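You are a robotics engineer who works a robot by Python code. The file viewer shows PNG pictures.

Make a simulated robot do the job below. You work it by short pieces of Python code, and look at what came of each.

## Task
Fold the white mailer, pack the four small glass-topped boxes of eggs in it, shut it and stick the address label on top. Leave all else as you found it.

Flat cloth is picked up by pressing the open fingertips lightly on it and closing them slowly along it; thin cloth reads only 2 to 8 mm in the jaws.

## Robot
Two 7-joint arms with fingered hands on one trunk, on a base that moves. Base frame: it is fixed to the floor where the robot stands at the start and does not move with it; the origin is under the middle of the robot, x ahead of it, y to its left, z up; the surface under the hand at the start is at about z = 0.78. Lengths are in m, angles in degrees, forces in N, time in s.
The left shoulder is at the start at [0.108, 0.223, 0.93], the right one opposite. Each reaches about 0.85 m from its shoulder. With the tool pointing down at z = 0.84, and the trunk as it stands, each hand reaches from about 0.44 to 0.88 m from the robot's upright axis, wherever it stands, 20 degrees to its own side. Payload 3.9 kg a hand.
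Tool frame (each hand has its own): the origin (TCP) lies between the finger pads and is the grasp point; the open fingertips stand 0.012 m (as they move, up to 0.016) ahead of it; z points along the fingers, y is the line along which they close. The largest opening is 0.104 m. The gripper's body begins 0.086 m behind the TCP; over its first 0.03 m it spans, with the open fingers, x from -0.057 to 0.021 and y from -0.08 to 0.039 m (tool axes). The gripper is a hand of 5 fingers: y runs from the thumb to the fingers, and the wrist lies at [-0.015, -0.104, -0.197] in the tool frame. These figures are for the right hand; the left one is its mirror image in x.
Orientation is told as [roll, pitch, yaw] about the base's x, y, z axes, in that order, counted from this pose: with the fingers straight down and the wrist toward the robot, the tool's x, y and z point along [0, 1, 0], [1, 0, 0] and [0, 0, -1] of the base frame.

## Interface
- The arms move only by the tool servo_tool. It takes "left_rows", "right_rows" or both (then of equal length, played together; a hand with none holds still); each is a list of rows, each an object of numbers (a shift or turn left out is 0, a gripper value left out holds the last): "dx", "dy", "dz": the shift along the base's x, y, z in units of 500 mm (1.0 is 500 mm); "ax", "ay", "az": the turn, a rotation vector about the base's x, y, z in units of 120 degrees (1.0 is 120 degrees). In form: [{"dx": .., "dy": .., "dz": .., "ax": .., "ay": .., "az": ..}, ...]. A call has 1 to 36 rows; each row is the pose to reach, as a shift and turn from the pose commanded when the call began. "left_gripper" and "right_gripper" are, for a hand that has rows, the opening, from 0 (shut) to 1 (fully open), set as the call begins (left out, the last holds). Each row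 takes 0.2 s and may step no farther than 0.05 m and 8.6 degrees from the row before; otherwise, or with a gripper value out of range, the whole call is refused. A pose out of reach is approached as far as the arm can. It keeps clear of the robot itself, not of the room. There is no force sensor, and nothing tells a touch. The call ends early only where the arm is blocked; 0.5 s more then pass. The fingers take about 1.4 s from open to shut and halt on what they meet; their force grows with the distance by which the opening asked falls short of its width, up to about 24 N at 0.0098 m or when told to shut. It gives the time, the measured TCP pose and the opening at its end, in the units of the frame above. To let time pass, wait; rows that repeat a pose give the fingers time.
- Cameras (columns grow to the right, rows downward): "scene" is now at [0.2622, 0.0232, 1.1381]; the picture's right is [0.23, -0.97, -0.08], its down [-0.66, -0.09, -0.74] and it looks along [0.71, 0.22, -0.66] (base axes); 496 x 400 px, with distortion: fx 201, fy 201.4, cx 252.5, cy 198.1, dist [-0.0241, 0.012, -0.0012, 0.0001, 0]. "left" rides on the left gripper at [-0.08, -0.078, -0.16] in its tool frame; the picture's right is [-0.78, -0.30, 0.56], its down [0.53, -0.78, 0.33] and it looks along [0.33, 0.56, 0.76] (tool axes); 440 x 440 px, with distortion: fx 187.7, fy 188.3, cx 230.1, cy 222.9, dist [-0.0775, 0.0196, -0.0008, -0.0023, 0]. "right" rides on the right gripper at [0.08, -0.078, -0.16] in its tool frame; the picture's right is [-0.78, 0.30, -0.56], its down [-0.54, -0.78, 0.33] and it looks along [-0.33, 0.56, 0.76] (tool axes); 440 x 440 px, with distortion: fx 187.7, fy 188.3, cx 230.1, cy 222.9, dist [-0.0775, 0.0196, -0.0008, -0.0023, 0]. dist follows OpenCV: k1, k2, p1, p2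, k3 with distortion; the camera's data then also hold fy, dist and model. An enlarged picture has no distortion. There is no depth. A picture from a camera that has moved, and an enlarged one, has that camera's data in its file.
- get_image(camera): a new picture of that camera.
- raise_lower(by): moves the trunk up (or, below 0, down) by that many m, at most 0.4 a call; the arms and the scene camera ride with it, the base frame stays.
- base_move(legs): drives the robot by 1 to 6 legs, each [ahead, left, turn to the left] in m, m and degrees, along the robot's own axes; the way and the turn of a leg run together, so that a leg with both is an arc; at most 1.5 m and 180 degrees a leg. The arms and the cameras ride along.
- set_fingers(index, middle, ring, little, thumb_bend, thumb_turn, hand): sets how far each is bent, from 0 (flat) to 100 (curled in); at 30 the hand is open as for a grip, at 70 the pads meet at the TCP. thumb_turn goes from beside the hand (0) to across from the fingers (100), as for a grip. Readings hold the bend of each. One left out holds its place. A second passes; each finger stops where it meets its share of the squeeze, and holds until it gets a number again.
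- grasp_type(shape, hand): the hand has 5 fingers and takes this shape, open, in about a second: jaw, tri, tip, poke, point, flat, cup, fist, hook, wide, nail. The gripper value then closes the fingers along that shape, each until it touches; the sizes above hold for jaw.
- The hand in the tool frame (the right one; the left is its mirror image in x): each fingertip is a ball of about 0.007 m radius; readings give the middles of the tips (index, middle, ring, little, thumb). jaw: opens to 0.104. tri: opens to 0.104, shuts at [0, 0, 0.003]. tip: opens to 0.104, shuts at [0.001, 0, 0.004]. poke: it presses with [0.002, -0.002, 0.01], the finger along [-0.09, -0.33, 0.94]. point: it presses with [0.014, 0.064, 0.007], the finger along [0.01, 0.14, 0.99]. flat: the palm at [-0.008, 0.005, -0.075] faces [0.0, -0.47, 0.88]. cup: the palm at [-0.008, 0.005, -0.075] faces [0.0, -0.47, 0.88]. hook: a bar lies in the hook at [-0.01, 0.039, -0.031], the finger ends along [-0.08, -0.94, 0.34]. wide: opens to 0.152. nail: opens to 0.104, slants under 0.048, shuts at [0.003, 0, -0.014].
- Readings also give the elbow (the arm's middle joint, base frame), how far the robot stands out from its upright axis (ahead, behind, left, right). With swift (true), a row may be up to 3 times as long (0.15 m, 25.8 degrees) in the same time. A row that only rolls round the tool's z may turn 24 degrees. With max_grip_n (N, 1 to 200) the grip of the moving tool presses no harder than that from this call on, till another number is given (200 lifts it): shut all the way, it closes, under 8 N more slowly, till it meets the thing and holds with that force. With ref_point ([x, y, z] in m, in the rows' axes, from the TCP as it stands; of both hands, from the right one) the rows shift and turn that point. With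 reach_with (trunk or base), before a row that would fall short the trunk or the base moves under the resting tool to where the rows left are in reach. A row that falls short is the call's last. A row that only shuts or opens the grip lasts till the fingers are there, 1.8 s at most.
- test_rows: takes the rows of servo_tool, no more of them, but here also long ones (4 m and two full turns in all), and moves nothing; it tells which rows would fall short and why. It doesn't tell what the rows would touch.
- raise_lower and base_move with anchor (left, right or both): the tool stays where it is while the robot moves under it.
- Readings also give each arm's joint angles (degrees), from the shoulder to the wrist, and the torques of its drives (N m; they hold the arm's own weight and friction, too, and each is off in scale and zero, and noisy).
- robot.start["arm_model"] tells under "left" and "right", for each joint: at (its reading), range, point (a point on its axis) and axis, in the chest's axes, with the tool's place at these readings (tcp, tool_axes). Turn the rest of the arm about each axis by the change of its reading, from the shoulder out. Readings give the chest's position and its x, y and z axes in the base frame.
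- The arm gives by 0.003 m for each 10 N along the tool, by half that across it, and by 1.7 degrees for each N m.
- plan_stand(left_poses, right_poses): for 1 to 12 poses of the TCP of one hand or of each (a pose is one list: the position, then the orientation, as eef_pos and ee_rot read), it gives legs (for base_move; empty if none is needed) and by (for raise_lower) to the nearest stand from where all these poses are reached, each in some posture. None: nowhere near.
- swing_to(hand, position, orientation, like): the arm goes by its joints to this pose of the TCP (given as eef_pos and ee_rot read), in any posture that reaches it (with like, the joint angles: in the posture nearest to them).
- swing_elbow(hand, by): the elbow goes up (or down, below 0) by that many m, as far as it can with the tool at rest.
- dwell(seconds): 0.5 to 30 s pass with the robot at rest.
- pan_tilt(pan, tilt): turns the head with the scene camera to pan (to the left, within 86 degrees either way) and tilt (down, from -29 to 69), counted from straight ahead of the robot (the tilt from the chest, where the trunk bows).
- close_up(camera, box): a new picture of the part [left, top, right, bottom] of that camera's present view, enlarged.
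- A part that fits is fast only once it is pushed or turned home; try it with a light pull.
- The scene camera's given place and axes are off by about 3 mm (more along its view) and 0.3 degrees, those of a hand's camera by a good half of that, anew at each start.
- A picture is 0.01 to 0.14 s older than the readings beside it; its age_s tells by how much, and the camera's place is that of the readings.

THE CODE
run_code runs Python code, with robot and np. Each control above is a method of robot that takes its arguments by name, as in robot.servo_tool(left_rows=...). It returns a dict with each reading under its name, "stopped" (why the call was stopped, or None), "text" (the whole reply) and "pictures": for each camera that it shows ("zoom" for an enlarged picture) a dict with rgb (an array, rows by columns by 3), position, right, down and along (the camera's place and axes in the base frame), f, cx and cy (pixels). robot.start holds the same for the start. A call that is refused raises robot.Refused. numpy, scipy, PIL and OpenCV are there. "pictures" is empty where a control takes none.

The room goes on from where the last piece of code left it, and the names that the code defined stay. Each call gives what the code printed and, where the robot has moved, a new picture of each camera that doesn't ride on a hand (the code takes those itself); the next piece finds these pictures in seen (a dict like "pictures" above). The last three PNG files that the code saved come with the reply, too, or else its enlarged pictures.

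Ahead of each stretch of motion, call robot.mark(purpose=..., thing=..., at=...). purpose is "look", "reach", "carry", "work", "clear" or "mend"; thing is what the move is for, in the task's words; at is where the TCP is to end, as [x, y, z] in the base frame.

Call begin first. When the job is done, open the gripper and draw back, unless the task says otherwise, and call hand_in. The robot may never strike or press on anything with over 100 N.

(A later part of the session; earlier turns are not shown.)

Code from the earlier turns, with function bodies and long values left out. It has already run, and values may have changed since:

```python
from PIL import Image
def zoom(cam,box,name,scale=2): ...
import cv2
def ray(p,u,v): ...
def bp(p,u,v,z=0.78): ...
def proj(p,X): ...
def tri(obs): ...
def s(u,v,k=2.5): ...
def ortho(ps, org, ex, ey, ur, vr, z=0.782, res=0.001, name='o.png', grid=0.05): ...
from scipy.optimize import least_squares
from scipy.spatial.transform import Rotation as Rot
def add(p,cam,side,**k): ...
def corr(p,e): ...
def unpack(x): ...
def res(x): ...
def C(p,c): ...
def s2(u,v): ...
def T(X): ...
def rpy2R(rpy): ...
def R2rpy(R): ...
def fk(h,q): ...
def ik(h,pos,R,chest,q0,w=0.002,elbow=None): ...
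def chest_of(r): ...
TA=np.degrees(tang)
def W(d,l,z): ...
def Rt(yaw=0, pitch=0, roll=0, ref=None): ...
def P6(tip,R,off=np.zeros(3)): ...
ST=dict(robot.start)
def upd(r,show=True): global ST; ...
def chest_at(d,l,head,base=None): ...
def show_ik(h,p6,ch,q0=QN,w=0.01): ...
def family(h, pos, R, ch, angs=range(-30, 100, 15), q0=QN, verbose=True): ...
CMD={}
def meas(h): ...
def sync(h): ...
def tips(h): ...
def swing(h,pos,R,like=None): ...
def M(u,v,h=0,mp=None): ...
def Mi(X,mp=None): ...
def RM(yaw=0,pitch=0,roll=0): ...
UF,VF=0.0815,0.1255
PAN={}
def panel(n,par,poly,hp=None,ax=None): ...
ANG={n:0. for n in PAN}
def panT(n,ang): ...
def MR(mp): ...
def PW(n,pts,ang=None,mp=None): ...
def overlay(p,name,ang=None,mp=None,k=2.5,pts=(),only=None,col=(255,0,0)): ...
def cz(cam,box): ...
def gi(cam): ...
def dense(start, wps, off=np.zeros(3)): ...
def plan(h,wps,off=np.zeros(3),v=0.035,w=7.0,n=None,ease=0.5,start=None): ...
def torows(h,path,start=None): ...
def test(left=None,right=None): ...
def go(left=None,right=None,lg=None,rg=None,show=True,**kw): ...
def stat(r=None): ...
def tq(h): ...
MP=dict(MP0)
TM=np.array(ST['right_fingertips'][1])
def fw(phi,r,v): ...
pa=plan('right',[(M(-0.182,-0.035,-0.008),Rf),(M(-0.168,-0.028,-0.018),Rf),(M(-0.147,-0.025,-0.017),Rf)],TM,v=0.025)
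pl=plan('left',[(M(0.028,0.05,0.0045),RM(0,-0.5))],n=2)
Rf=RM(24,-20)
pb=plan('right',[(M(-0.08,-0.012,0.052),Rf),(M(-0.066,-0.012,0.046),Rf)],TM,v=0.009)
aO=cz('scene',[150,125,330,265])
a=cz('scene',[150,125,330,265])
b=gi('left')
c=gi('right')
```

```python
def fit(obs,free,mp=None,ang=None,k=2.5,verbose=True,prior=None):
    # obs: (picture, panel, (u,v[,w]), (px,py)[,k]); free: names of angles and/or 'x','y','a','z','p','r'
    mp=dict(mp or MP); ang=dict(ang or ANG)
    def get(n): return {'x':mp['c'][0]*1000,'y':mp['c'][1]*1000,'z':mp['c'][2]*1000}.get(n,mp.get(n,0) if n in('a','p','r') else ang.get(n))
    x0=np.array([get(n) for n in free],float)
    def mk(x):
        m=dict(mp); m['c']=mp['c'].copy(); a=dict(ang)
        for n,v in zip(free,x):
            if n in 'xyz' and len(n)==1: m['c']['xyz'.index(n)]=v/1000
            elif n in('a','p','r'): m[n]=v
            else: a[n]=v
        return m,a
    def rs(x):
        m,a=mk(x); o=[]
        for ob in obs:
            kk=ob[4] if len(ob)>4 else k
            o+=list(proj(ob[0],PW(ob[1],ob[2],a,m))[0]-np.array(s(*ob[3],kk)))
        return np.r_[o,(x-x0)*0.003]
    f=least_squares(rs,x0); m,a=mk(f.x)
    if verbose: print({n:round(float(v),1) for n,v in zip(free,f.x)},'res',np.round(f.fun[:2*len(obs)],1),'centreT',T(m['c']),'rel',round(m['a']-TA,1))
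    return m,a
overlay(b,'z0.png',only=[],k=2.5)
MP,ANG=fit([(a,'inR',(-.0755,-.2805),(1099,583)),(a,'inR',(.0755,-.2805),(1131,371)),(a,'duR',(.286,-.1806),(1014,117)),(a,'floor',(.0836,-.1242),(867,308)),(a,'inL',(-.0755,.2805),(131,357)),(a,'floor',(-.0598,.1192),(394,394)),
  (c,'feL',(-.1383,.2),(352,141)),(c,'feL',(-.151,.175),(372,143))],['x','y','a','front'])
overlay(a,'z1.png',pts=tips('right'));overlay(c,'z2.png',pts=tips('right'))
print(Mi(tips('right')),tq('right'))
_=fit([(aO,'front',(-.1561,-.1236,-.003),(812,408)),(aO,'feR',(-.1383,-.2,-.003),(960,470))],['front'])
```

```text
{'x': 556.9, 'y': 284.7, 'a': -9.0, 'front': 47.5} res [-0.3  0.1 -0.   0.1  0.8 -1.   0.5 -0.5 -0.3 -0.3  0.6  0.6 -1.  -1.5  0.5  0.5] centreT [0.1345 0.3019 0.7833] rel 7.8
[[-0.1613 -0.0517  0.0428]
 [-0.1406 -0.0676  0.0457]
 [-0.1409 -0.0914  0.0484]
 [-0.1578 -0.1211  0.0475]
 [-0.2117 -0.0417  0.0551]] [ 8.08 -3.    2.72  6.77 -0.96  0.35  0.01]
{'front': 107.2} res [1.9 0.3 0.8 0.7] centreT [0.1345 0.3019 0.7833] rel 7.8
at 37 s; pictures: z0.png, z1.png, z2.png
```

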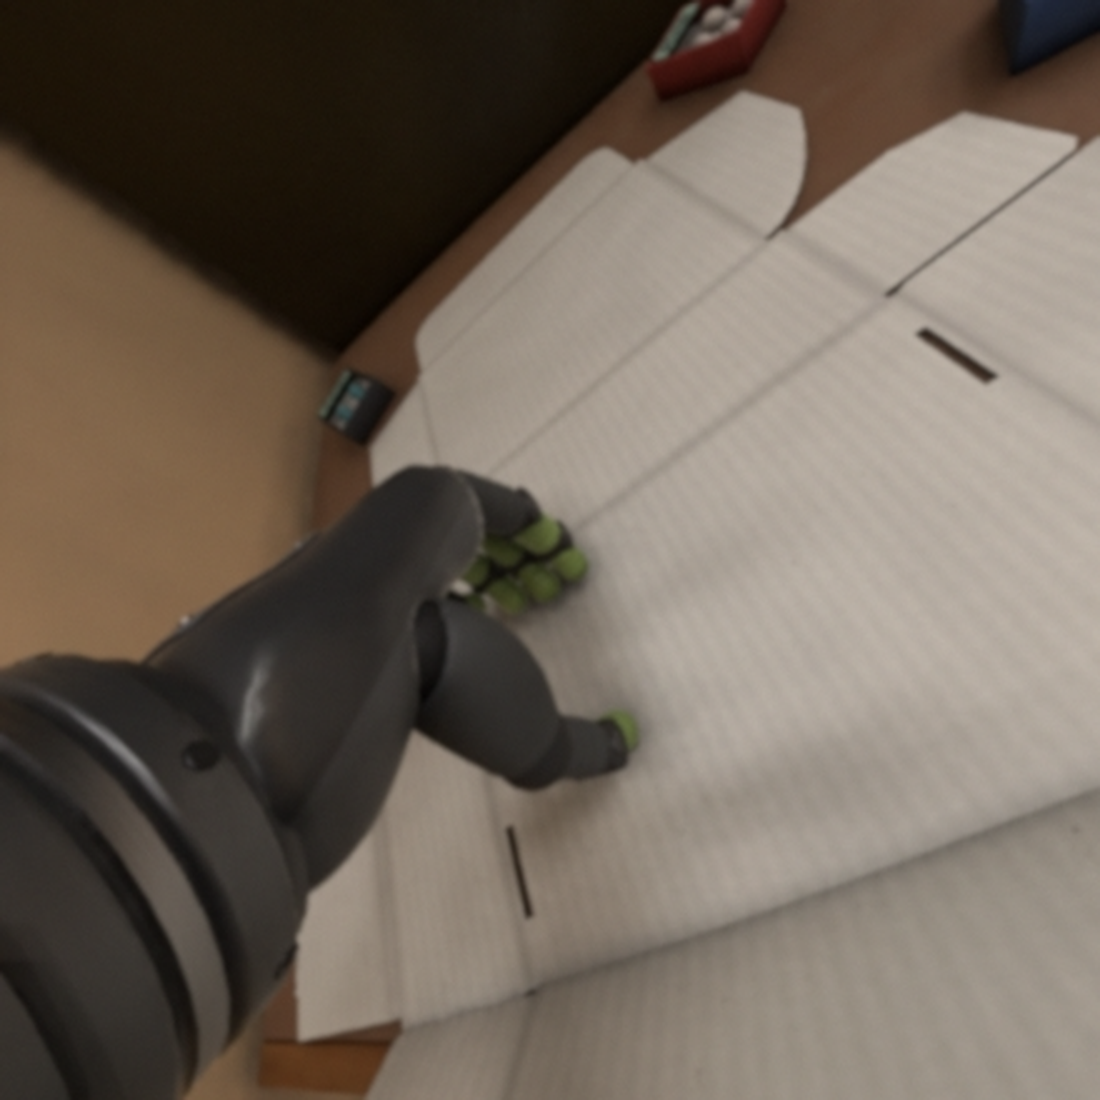

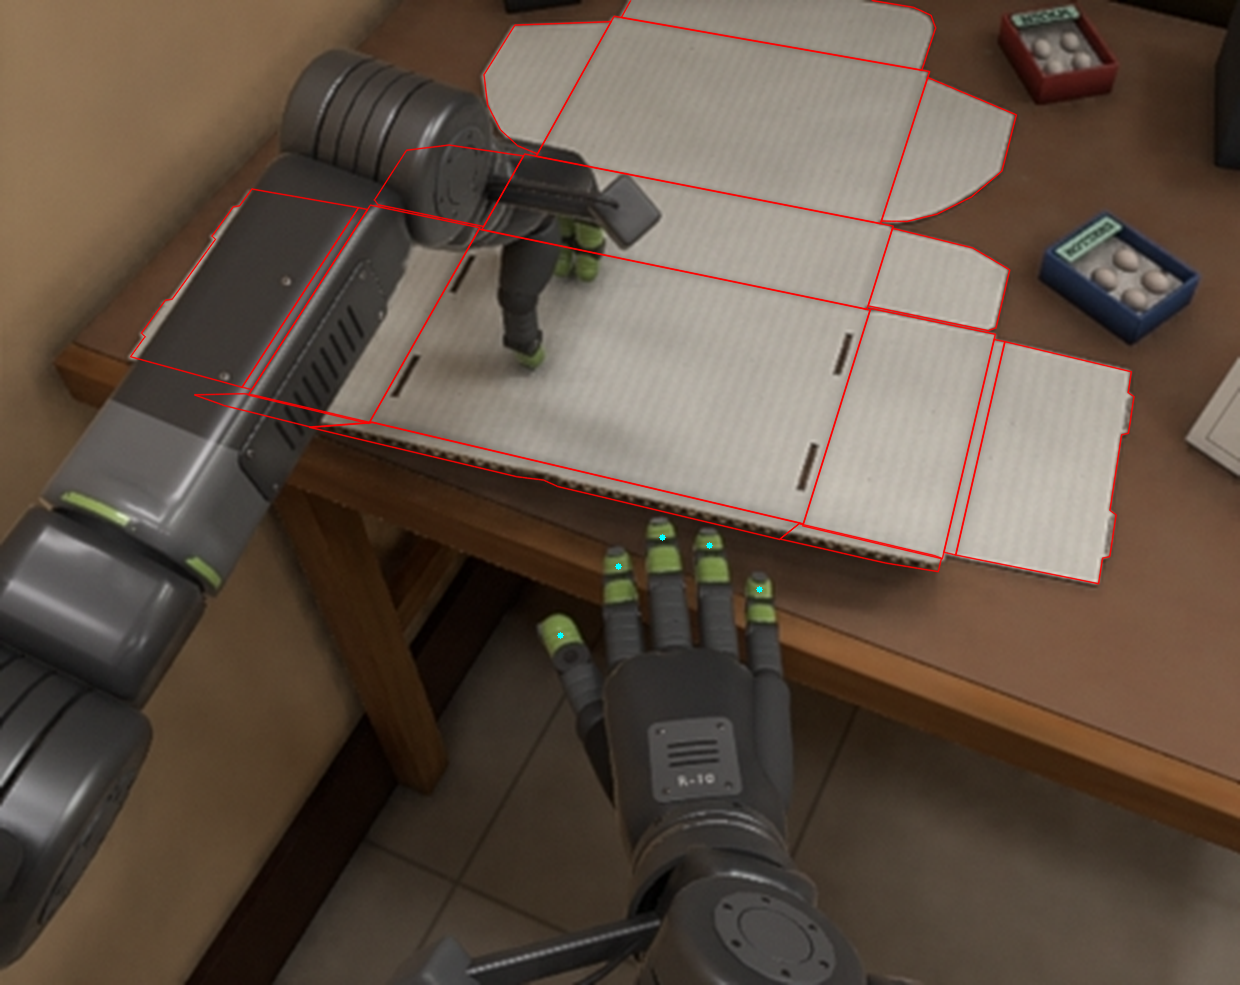

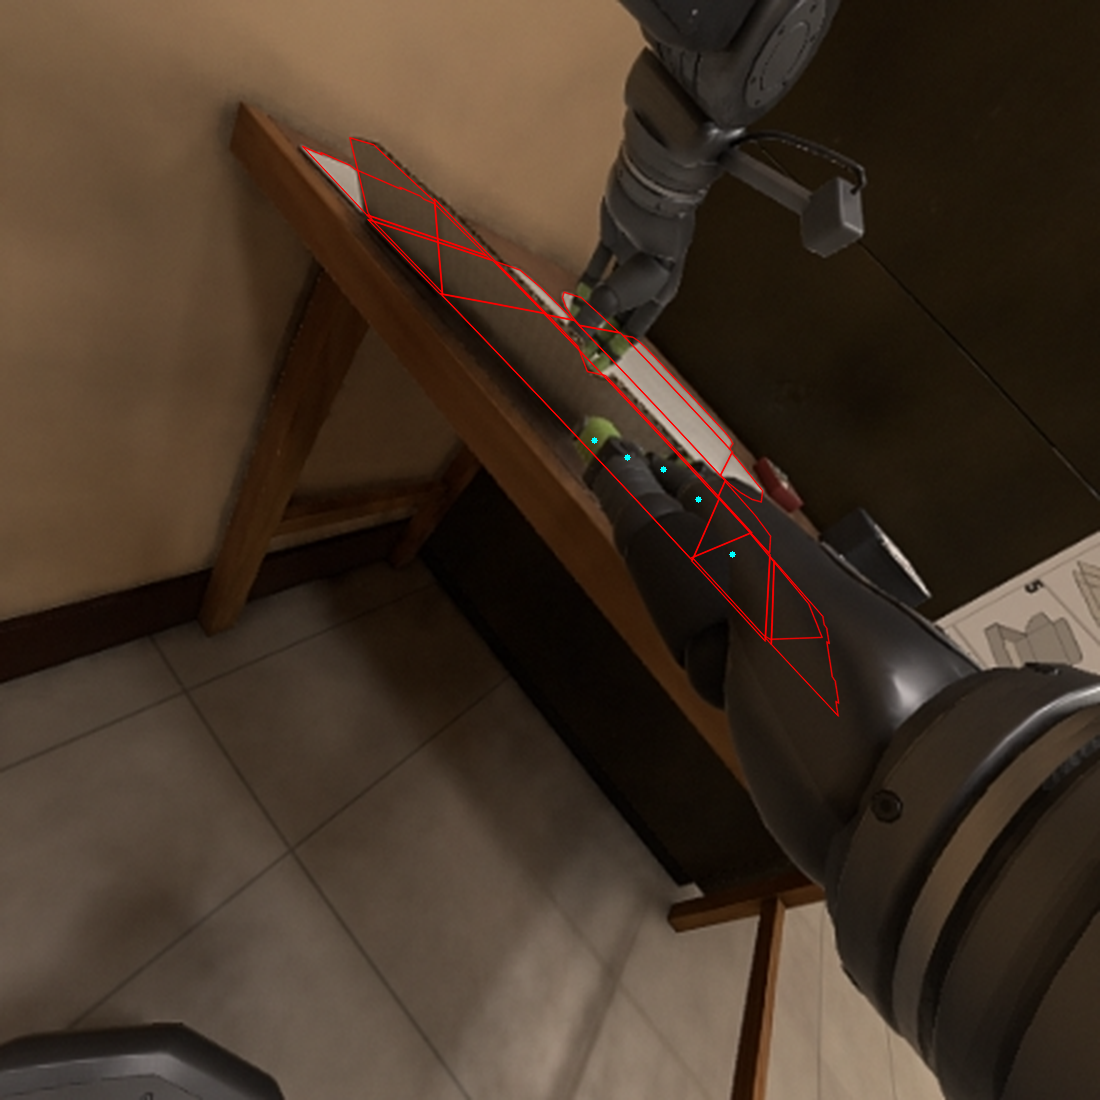

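```python
robot.mark(purpose='clear',thing='the front wall of the mailer',at=[float(x) for x in M(-0.16,-0.04,0.022)-Rf@TM])
r=go(right=plan('right',[(M(-0.158,-0.04,0.022),Rf)],TM,v=0.02))
a=cz('scene',[150,125,330,265]); overlay(a,'z1.png',pts=tips('right'))
c=gi('right'); overlay(c,'z2.png',pts=tips('right'),k=2.5)
print(Mi(tips('right')))
```

```text
left T [0.1484 0.2485 0.7951] err mm [1.2 2.7 7.3] deg [-0.1  0.   0.4] w 0.0582 elb [-0.26  0.26  0.95] q [ 42  13 -24  68  21 -65   7]
right T [-0.102   0.3981  0.753 ] err mm [0.9 2.1 1.7] deg [ 0.  -0.1 -0.1] w 0.0 elb [-0.22  0.8   0.87] q [ 20   7 -75 102 -33 -75  67]
t 38.2 
[[-0.1777 -0.0221  0.0208]
 [-0.157  -0.038   0.0237]
 [-0.1572 -0.0618  0.0264]
 [-0.1742 -0.0915  0.0256]
 [-0.228  -0.0121  0.0331]]
at 38 s; pictures: scene, z1.png, z2.png
```

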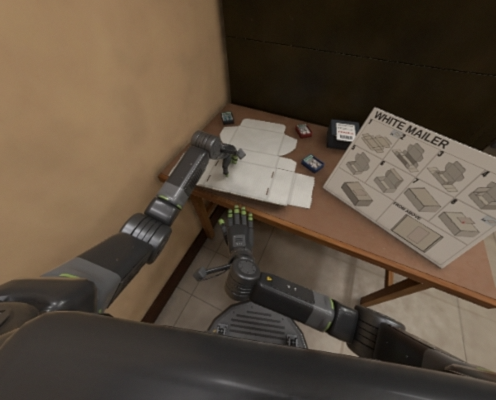

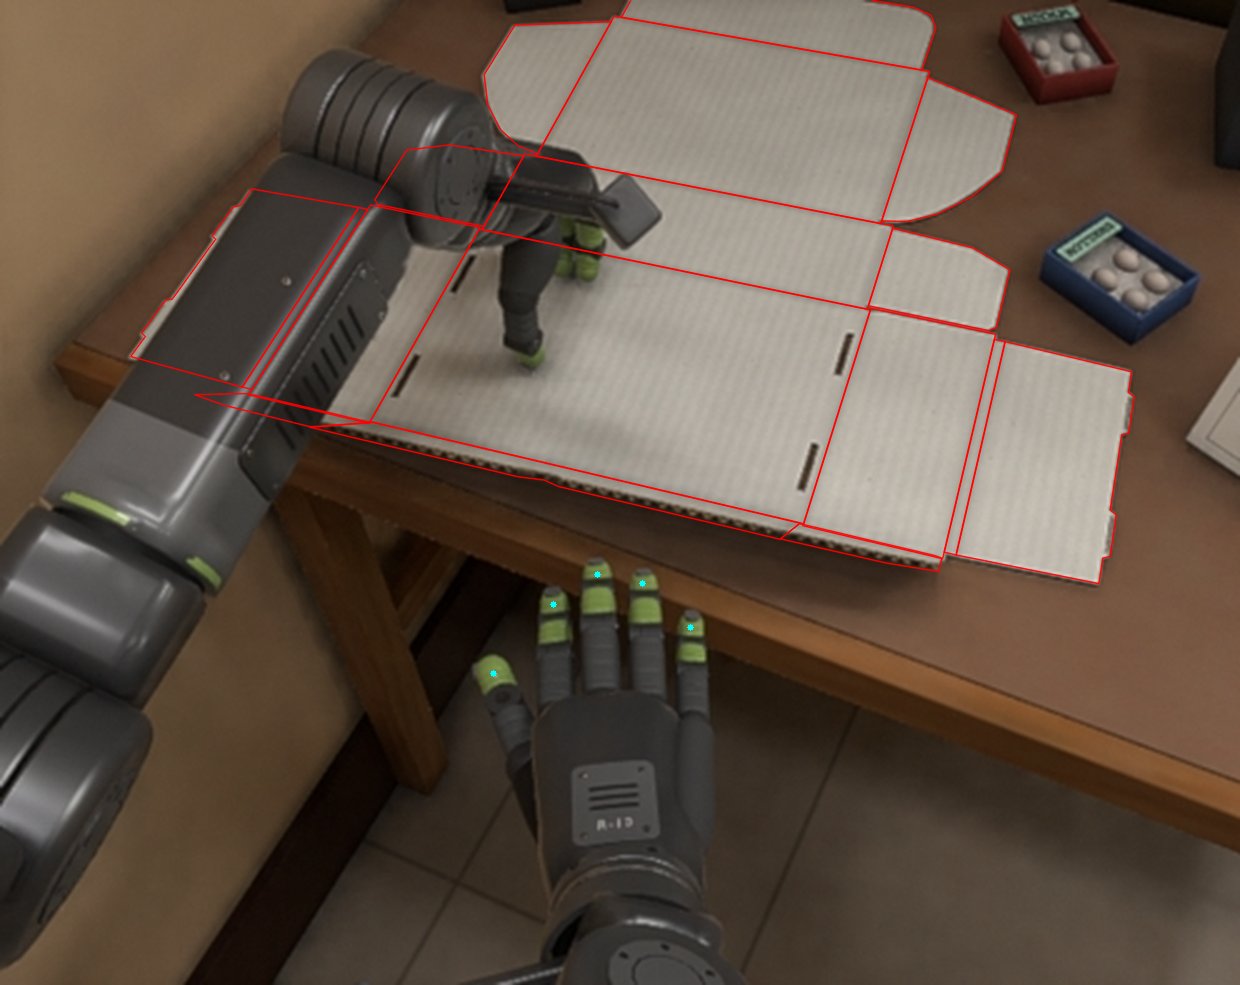

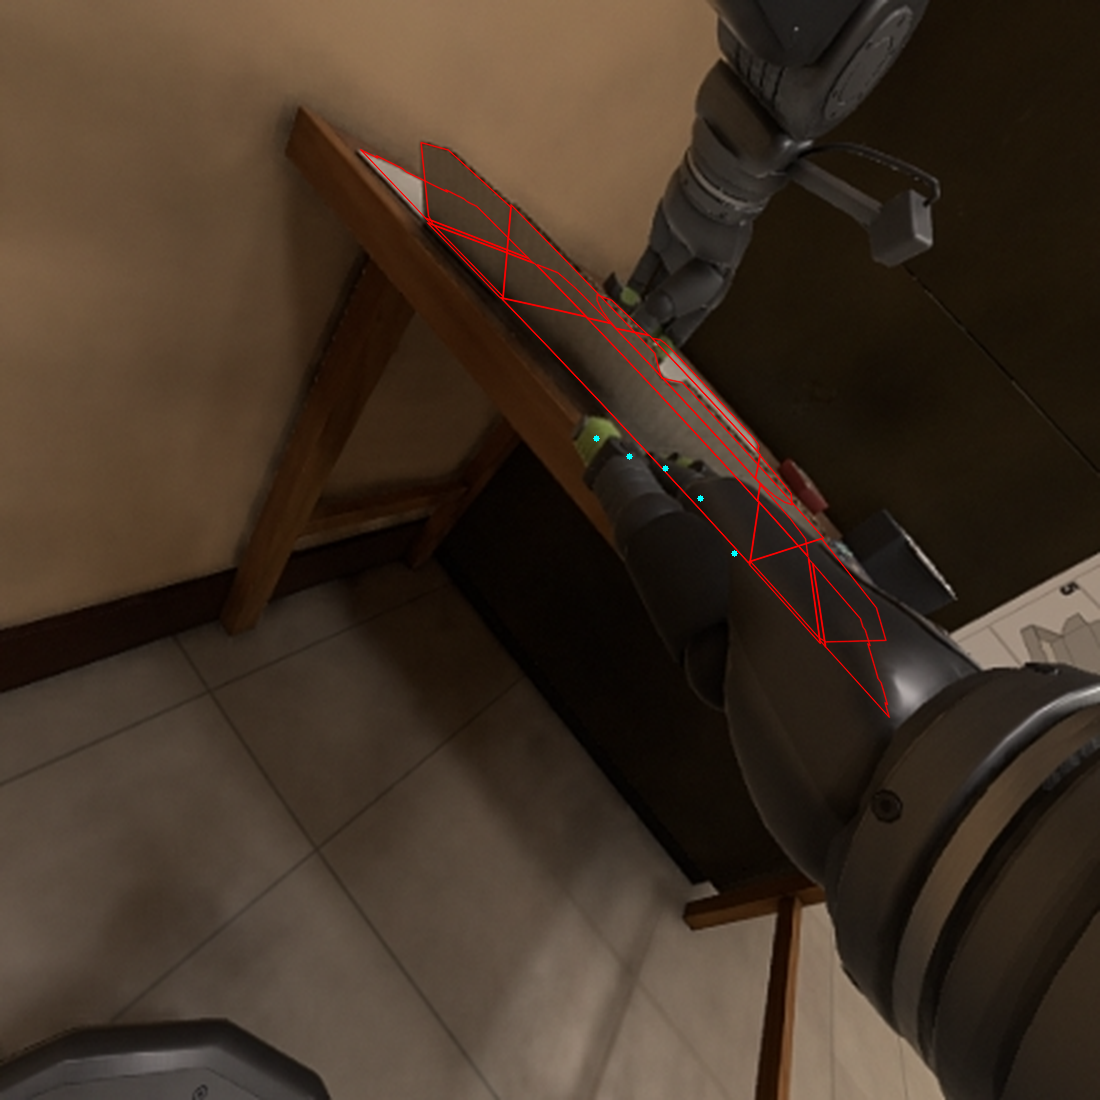

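```python
def grid_overlay(p,h,name,k=2.5,xplane=None,ys=np.arange(-0.2,0.121,0.02),zs=np.arange(-0.26,0.021,0.02)):
    im=np.array(Image.fromarray(p['rgb']).resize((int(p['rgb'].shape[1]*k),int(p['rgb'].shape[0]*k)),Image.LANCZOS))
    P0,R=meas(h)
    Y,Zz=np.meshgrid(np.arange(-0.22,0.13,0.0004),np.arange(-0.30,0.03,0.0004))
    X=P0+np.stack([np.full_like(Y,xplane),Y,Zz],-1)@R.T
    q=proj(p,X.reshape(-1,3)).reshape(Y.shape+(2,)).astype(np.float32)
    o=cv2.remap(p['rgb'],q[...,0],q[...,1],cv2.INTER_CUBIC); o=np.clip(o*1.6,0,255).astype(np.uint8); ov=o.copy()
    for y in ys: x=int((y+0.22)/0.0004); cv2.line(ov,(x,0),(x,o.shape[0]),(0,200,255),1); cv2.putText(o,f'{y*100:.0f}',(x+1,12),0,0.4,(255,255,0),1)
    for z in zs: x=int((z+0.30)/0.0004); cv2.line(ov,(0,x),(o.shape[1],x),(0,200,255),1); cv2.putText(o,f'{z*100:.0f}',(1,x-2),0,0.4,(255,255,0),1)
    Image.fromarray(cv2.addWeighted(o,0.75,ov,0.25,0)).save(name)
cL=cz('right',[220,0,400,160]); overlay(cL,'z0.png',only=[],pts=list(tips('left'))+[meas('left')[0]+meas('left')[1]@np.array(v) for v in([0.015,-0.104,-0.197],[-0.08,-0.078,-0.16],[0.008,0.005,-0.075])])
aR=cz('scene',[190,195,320,310]); overlay(aR,'z1.png',only=[],pts=list(tips('right'))+[meas('right')[0]+meas('right')[1]@np.array(v) for v in([-0.015,-0.104,-0.197],[0.08,-0.078,-0.16])])
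print(ST['right_fingertips'],ST['left_fingertips'])
d=meas('left')[1].T@(cL['position']-meas('left')[0]); print('right cam in left tool',d)
```

```text
[[0.0115, 0.0928, -0.0204], [-0.0111, 0.1061, -0.0186], [-0.033, 0.0983, -0.0244], [-0.054, 0.0727, -0.0329], [0.0399, 0.0569, -0.0466]] [[-0.0059, 0.0376, 0.0042], [0.0111, 0.036, 0.0038], [0.0264, 0.0392, 0.0], [0.042, 0.0386, -0.0109], [-0.0006, -0.0357, 0.0023]]
right cam in left tool [-0.0973 -0.4156 -0.086 ]
at 38 s; pictures: z0.png, z1.png
```

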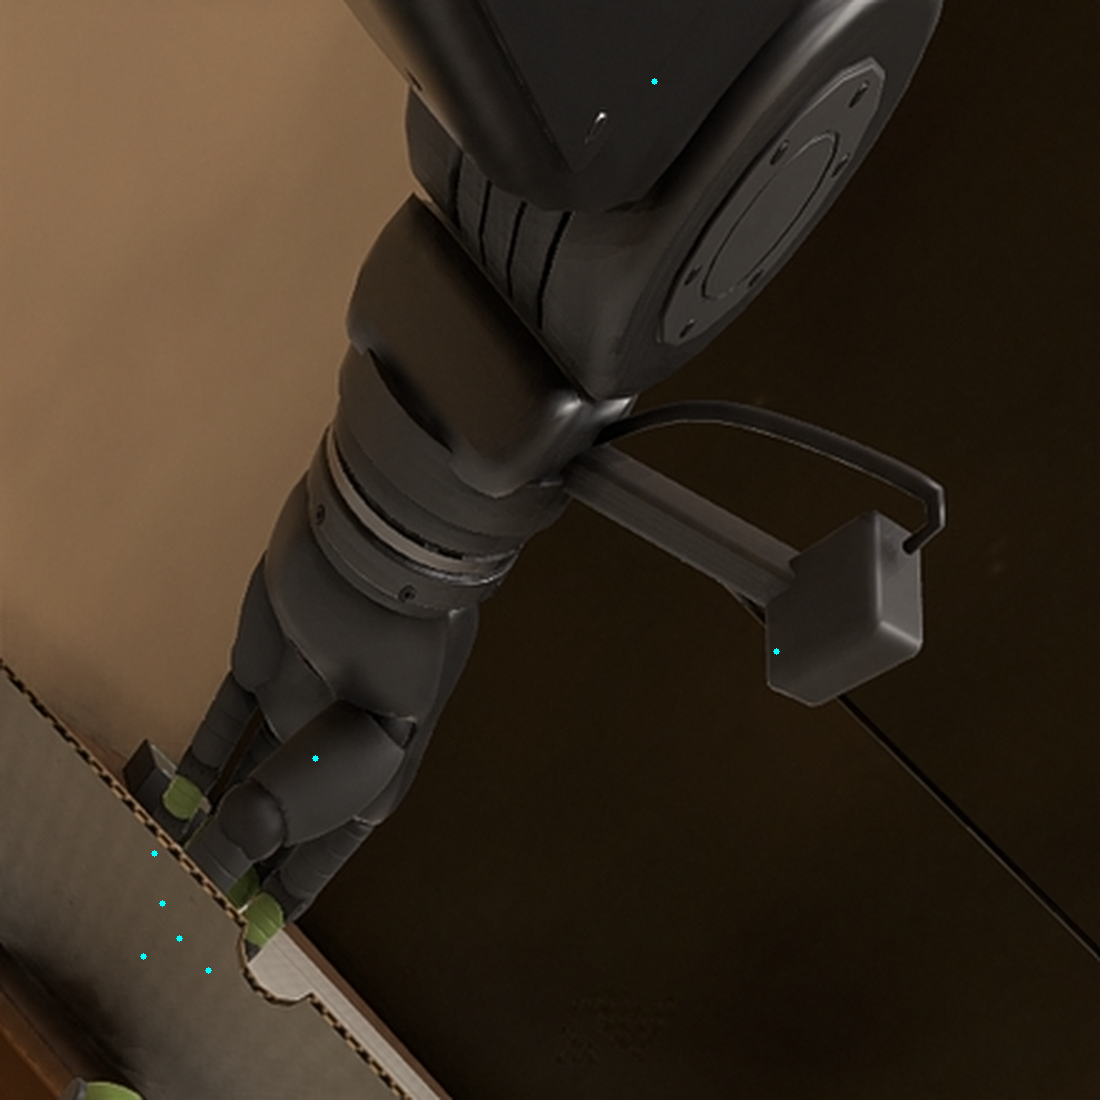

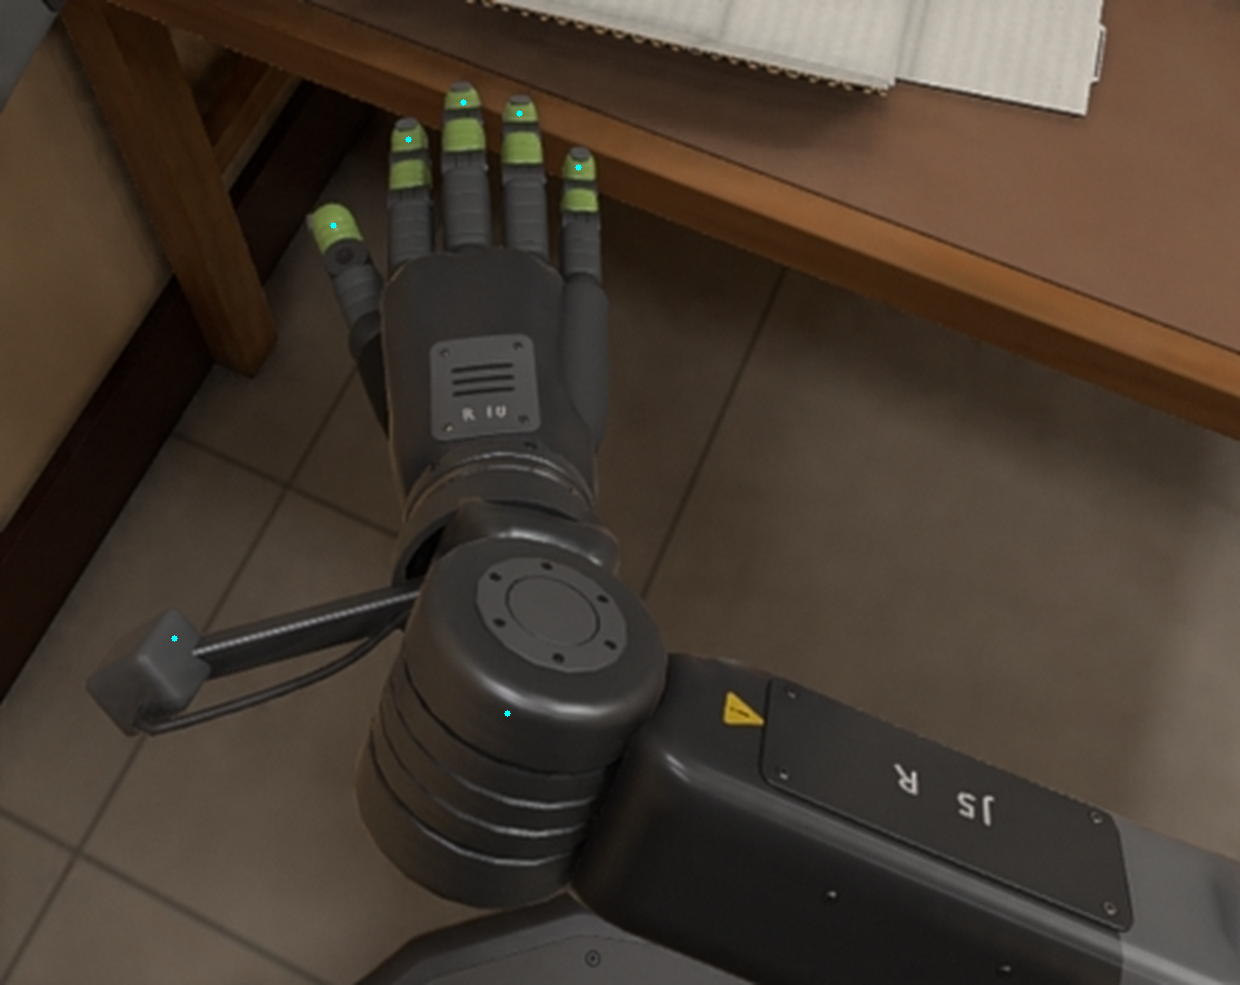

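```python
c=gi('right'); b=gi('left')
grid_overlay(c,'right','z0.png',xplane=0.012); grid_overlay(b,'left','z1.png',xplane=-0.008)
```

```text
at 38 s; pictures: z0.png, z1.png
```

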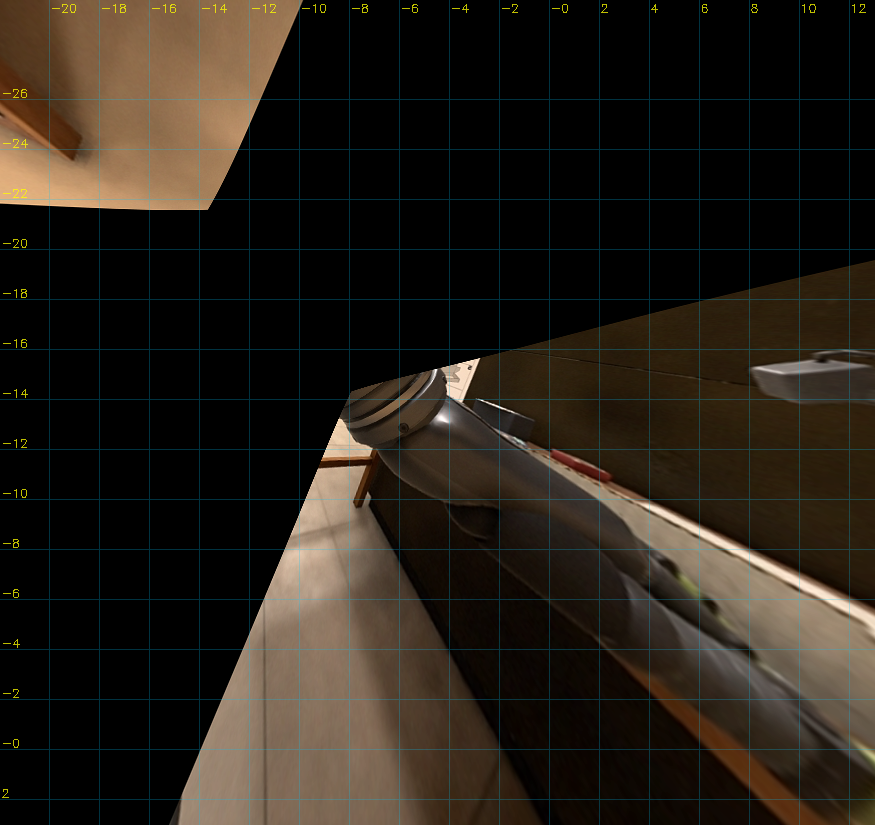

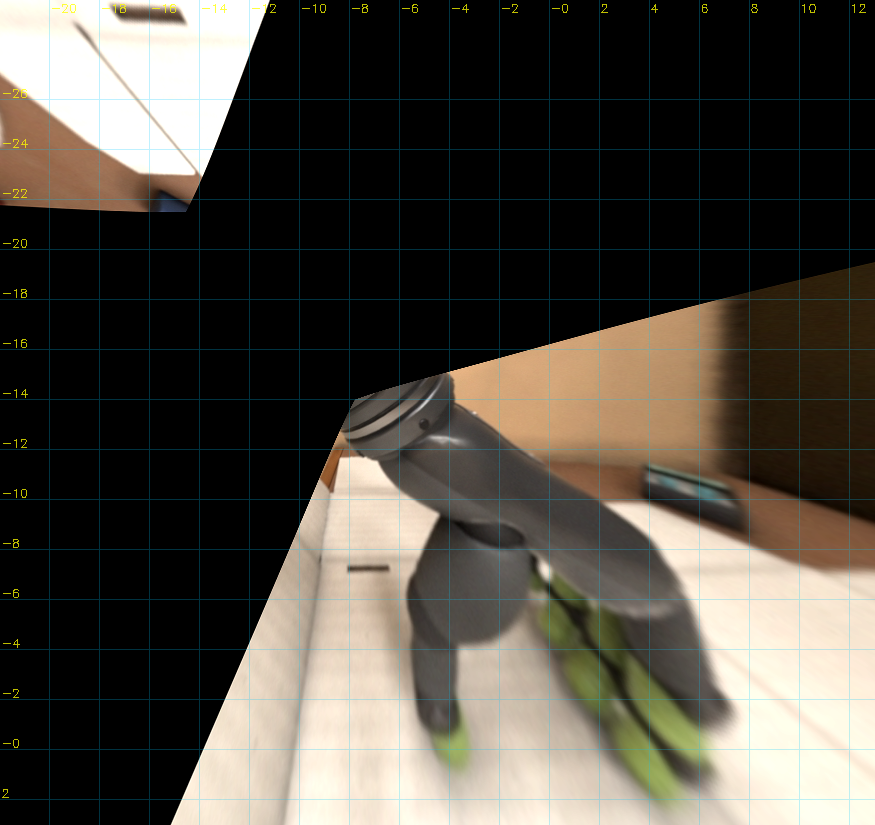

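```python
MCP=np.array([[0.008,0.022,-0.074],[-0.011,0.025,-0.072],[-0.03,0.022,-0.074],[-0.048,0.005,-0.08]]); FLEN=[0.089,0.097,0.092,0.083]
def hand_spheres(h,tp):
    sg=np.array([1 if h=='right' else -1,1,1]); tp=np.array(tp)*sg; S=[]
    for x in(0.006,-0.016,-0.038):
        for t in np.linspace(0,1,4): S.append(('palm',[x,-0.045+0.067*t,-0.118+0.044*t],0.019-0.004*t))
    S+=[('flange',[-0.015,-0.066,-0.146],0.036),('flange',[-0.015,-0.083,-0.169],0.042),('wrist',[-0.015,-0.104,-0.197],0.064),('cam',[0.085,-0.086,-0.171],0.025),('cam',[0.045,-0.085,-0.172],0.012)]
    for i,n in enumerate(['index','middle','ring','little']):
        a,b=MCP[i],tp[i]; D=np.linalg.norm(b-a); L1=0.049 if i<3 else 0.044; L2=max(min(FLEN[i]-L1,D-L1+0.5*(FLEN[i]-D)),0.03)
        e=(b-a)/D; nn=np.cross(e,[1,0,0]); nn/=np.linalg.norm(nn)
        if nn@np.array([0,e[2],-e[1]])<0: nn=-nn
        x=np.clip((L1*L1-L2*L2+D*D)/(2*D),-L1,L1); pip=a+e*x+nn*np.sqrt(max(L1*L1-x*x,0))
        for t in(0.3,0.65,1): S.append((n,a+(pip-a)*t,0.009))
        for t in(0.35,0.7): S.append((n,pip+(b-pip)*t+nn*0.1*(FLEN[i]-D),0.008))
        S.append((n+'T',b,0.007))
    a=np.array([0.003,-0.03,-0.088]); b=tp[4]; bul=np.array([0,-1,0.2])*0.4*max(0,min(0.035,b[1]+0.06)) if b[0]<0.015 else np.array([0.004,0,0.002])
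    for t,r_ in[(0.15,0.019),(0.35,0.017),(0.55,0.012),(0.72,0.010),(0.86,0.009)]: S.append(('thumb',a+(b-a)*t+bul*4*t*(1-t),r_))
    S.append(('thumbT',b,0.008))
    return [n for n,_,_ in S],np.array([np.array(c_)*sg for _,c_,_ in S]),np.array([r_ for _,_,r_ in S])
def HS(h,p,R,tp=None,elbow=None):
    n,c_,r_=hand_spheres(h,ST[h+'_fingertips'] if tp is None else tp); X=p+c_@R.T
    if elbow is not None:
        w=X[n.index('wrist')]
        for t in np.linspace(0.2,1,6): n=n+['arm']; X=np.r_[X,[w+(elbow-w)*t]]; r_=np.r_[r_,0.05+0.012*t]
    return n,X,r_
def poly_dist(Q,poly):
    # Q: points in the panel's frame; plate from w=0 to w=-0.003
    A=poly[:,:2]; B=np.roll(A,-1,0); q=Q[:,None,:2]; e=B-A
    t=np.clip(((q-A)*e).sum(-1)/(e*e).sum(-1),0,1); d2=np.linalg.norm(q-(A+t[...,None]*e),axis=-1).min(1)
    ins=np.array([cv2.pointPolygonTest((A*1000).astype(np.float32),(float(a*1000),float(b*1000)),False)>=0 for a,b in Q[:,:2]])
    return np.hypot(np.where(ins,0,d2),np.maximum(np.abs(Q[:,2]+0.0015)-0.0015,0))
BRD=[W(0.2104,0.6097,0.7817),W(0.3457,0.6675,1.0455),W(0.0463,0.9819,0.7817)]
def board_dist(X):
    o=BRD[0]; e1=BRD[2]-o; L1=np.linalg.norm(e1); e1=e1/L1; e2=BRD[1]-o; e2=e2-e1*(e2@e1); L2=np.linalg.norm(e2); e2/=L2; n=np.cross(e1,e2); D=X-o
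    a,b=D@e1,D@e2; return np.sqrt((a-np.clip(a,0,L1+0.01))**2+(b-np.clip(b,0,L2))**2+(D@n)**2)-0.002
OBS={}
def box_dist(X,c_,half,ang):
    D=(X-c_)@Rot.from_euler('z',ang,degrees=True).as_matrix(); return np.linalg.norm(np.maximum(np.abs(D)-half,0),axis=1)
def clear(H,ang=None,mp=None,other=None,lim=0.012,skip=()):
    n,X,r_=H; ang=ang or ANG; mp=mp or MP; out={}
    def rec(k,d):
        for i in np.where(d<lim)[0]:
            key=k+':'+n[i]; out[key]=min(out.get(key,9),d[i])
    Xm=(X-mp['c'])@MR(mp)
    for k in PAN:
        if k in skip: continue
        Rn,tn=panT(k,ang); rec(k,poly_dist((Xm-tn)@Rn,PAN[k]['poly'])-r_)
    rec('board',board_dist(X)-r_); t=T(X)
    rec('wall',t[:,1]-r_); rec('rear',0.6-t[:,0]-r_)
    rec('table',box_dist(X,W(0.3,0.565,0.7603),np.array([0.3,0.565,0.02]),TA)-r_)
    for k,(c_,hf,an) in OBS.items(): rec(k,box_dist(X,c_,hf,an)-r_)
    if other is not None:
        D=np.linalg.norm(X[:,None]-other[1][None],axis=-1)-r_[:,None]-other[2][None]; rec('hand',D.min(1))
    return {k:int(round(v*1000)) for k,v in out.items()}
def draw(p,name,Hs=(),ang=None,mp=None,k=2.5):
    overlay(p,name,ang,mp,k); im=np.array(Image.open(name))
    for n,X,r_ in Hs:
        q=(proj(p,X)+.5)*k-.5; z=(X-p['position'])@p['along']
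        for qq,zz,rr in zip(q,z,r_):
            if zz>0.05 and np.abs(qq).max()<3000: cv2.circle(im,tuple(qq.astype(int)),int(rr/zz*p['f']*k),(0,255,255),1,cv2.LINE_AA)
    Image.fromarray(im).save(name)
a=cz('scene',[130,110,340,310])
draw(a,'z0.png',[HS(h,*meas(h),elbow=np.array(ST[h+'_elbow'])) for h in('left','right')])
bx1=cz('scene',[285,110,375,182]); overlay(bx1,'z1.png',only=[])
bx2=cz('left',[280,0,440,100]); overlay(bx2,'z2.png',only=[])
```

```text
at 38 s; pictures: z0.png, z1.png, z2.png
```

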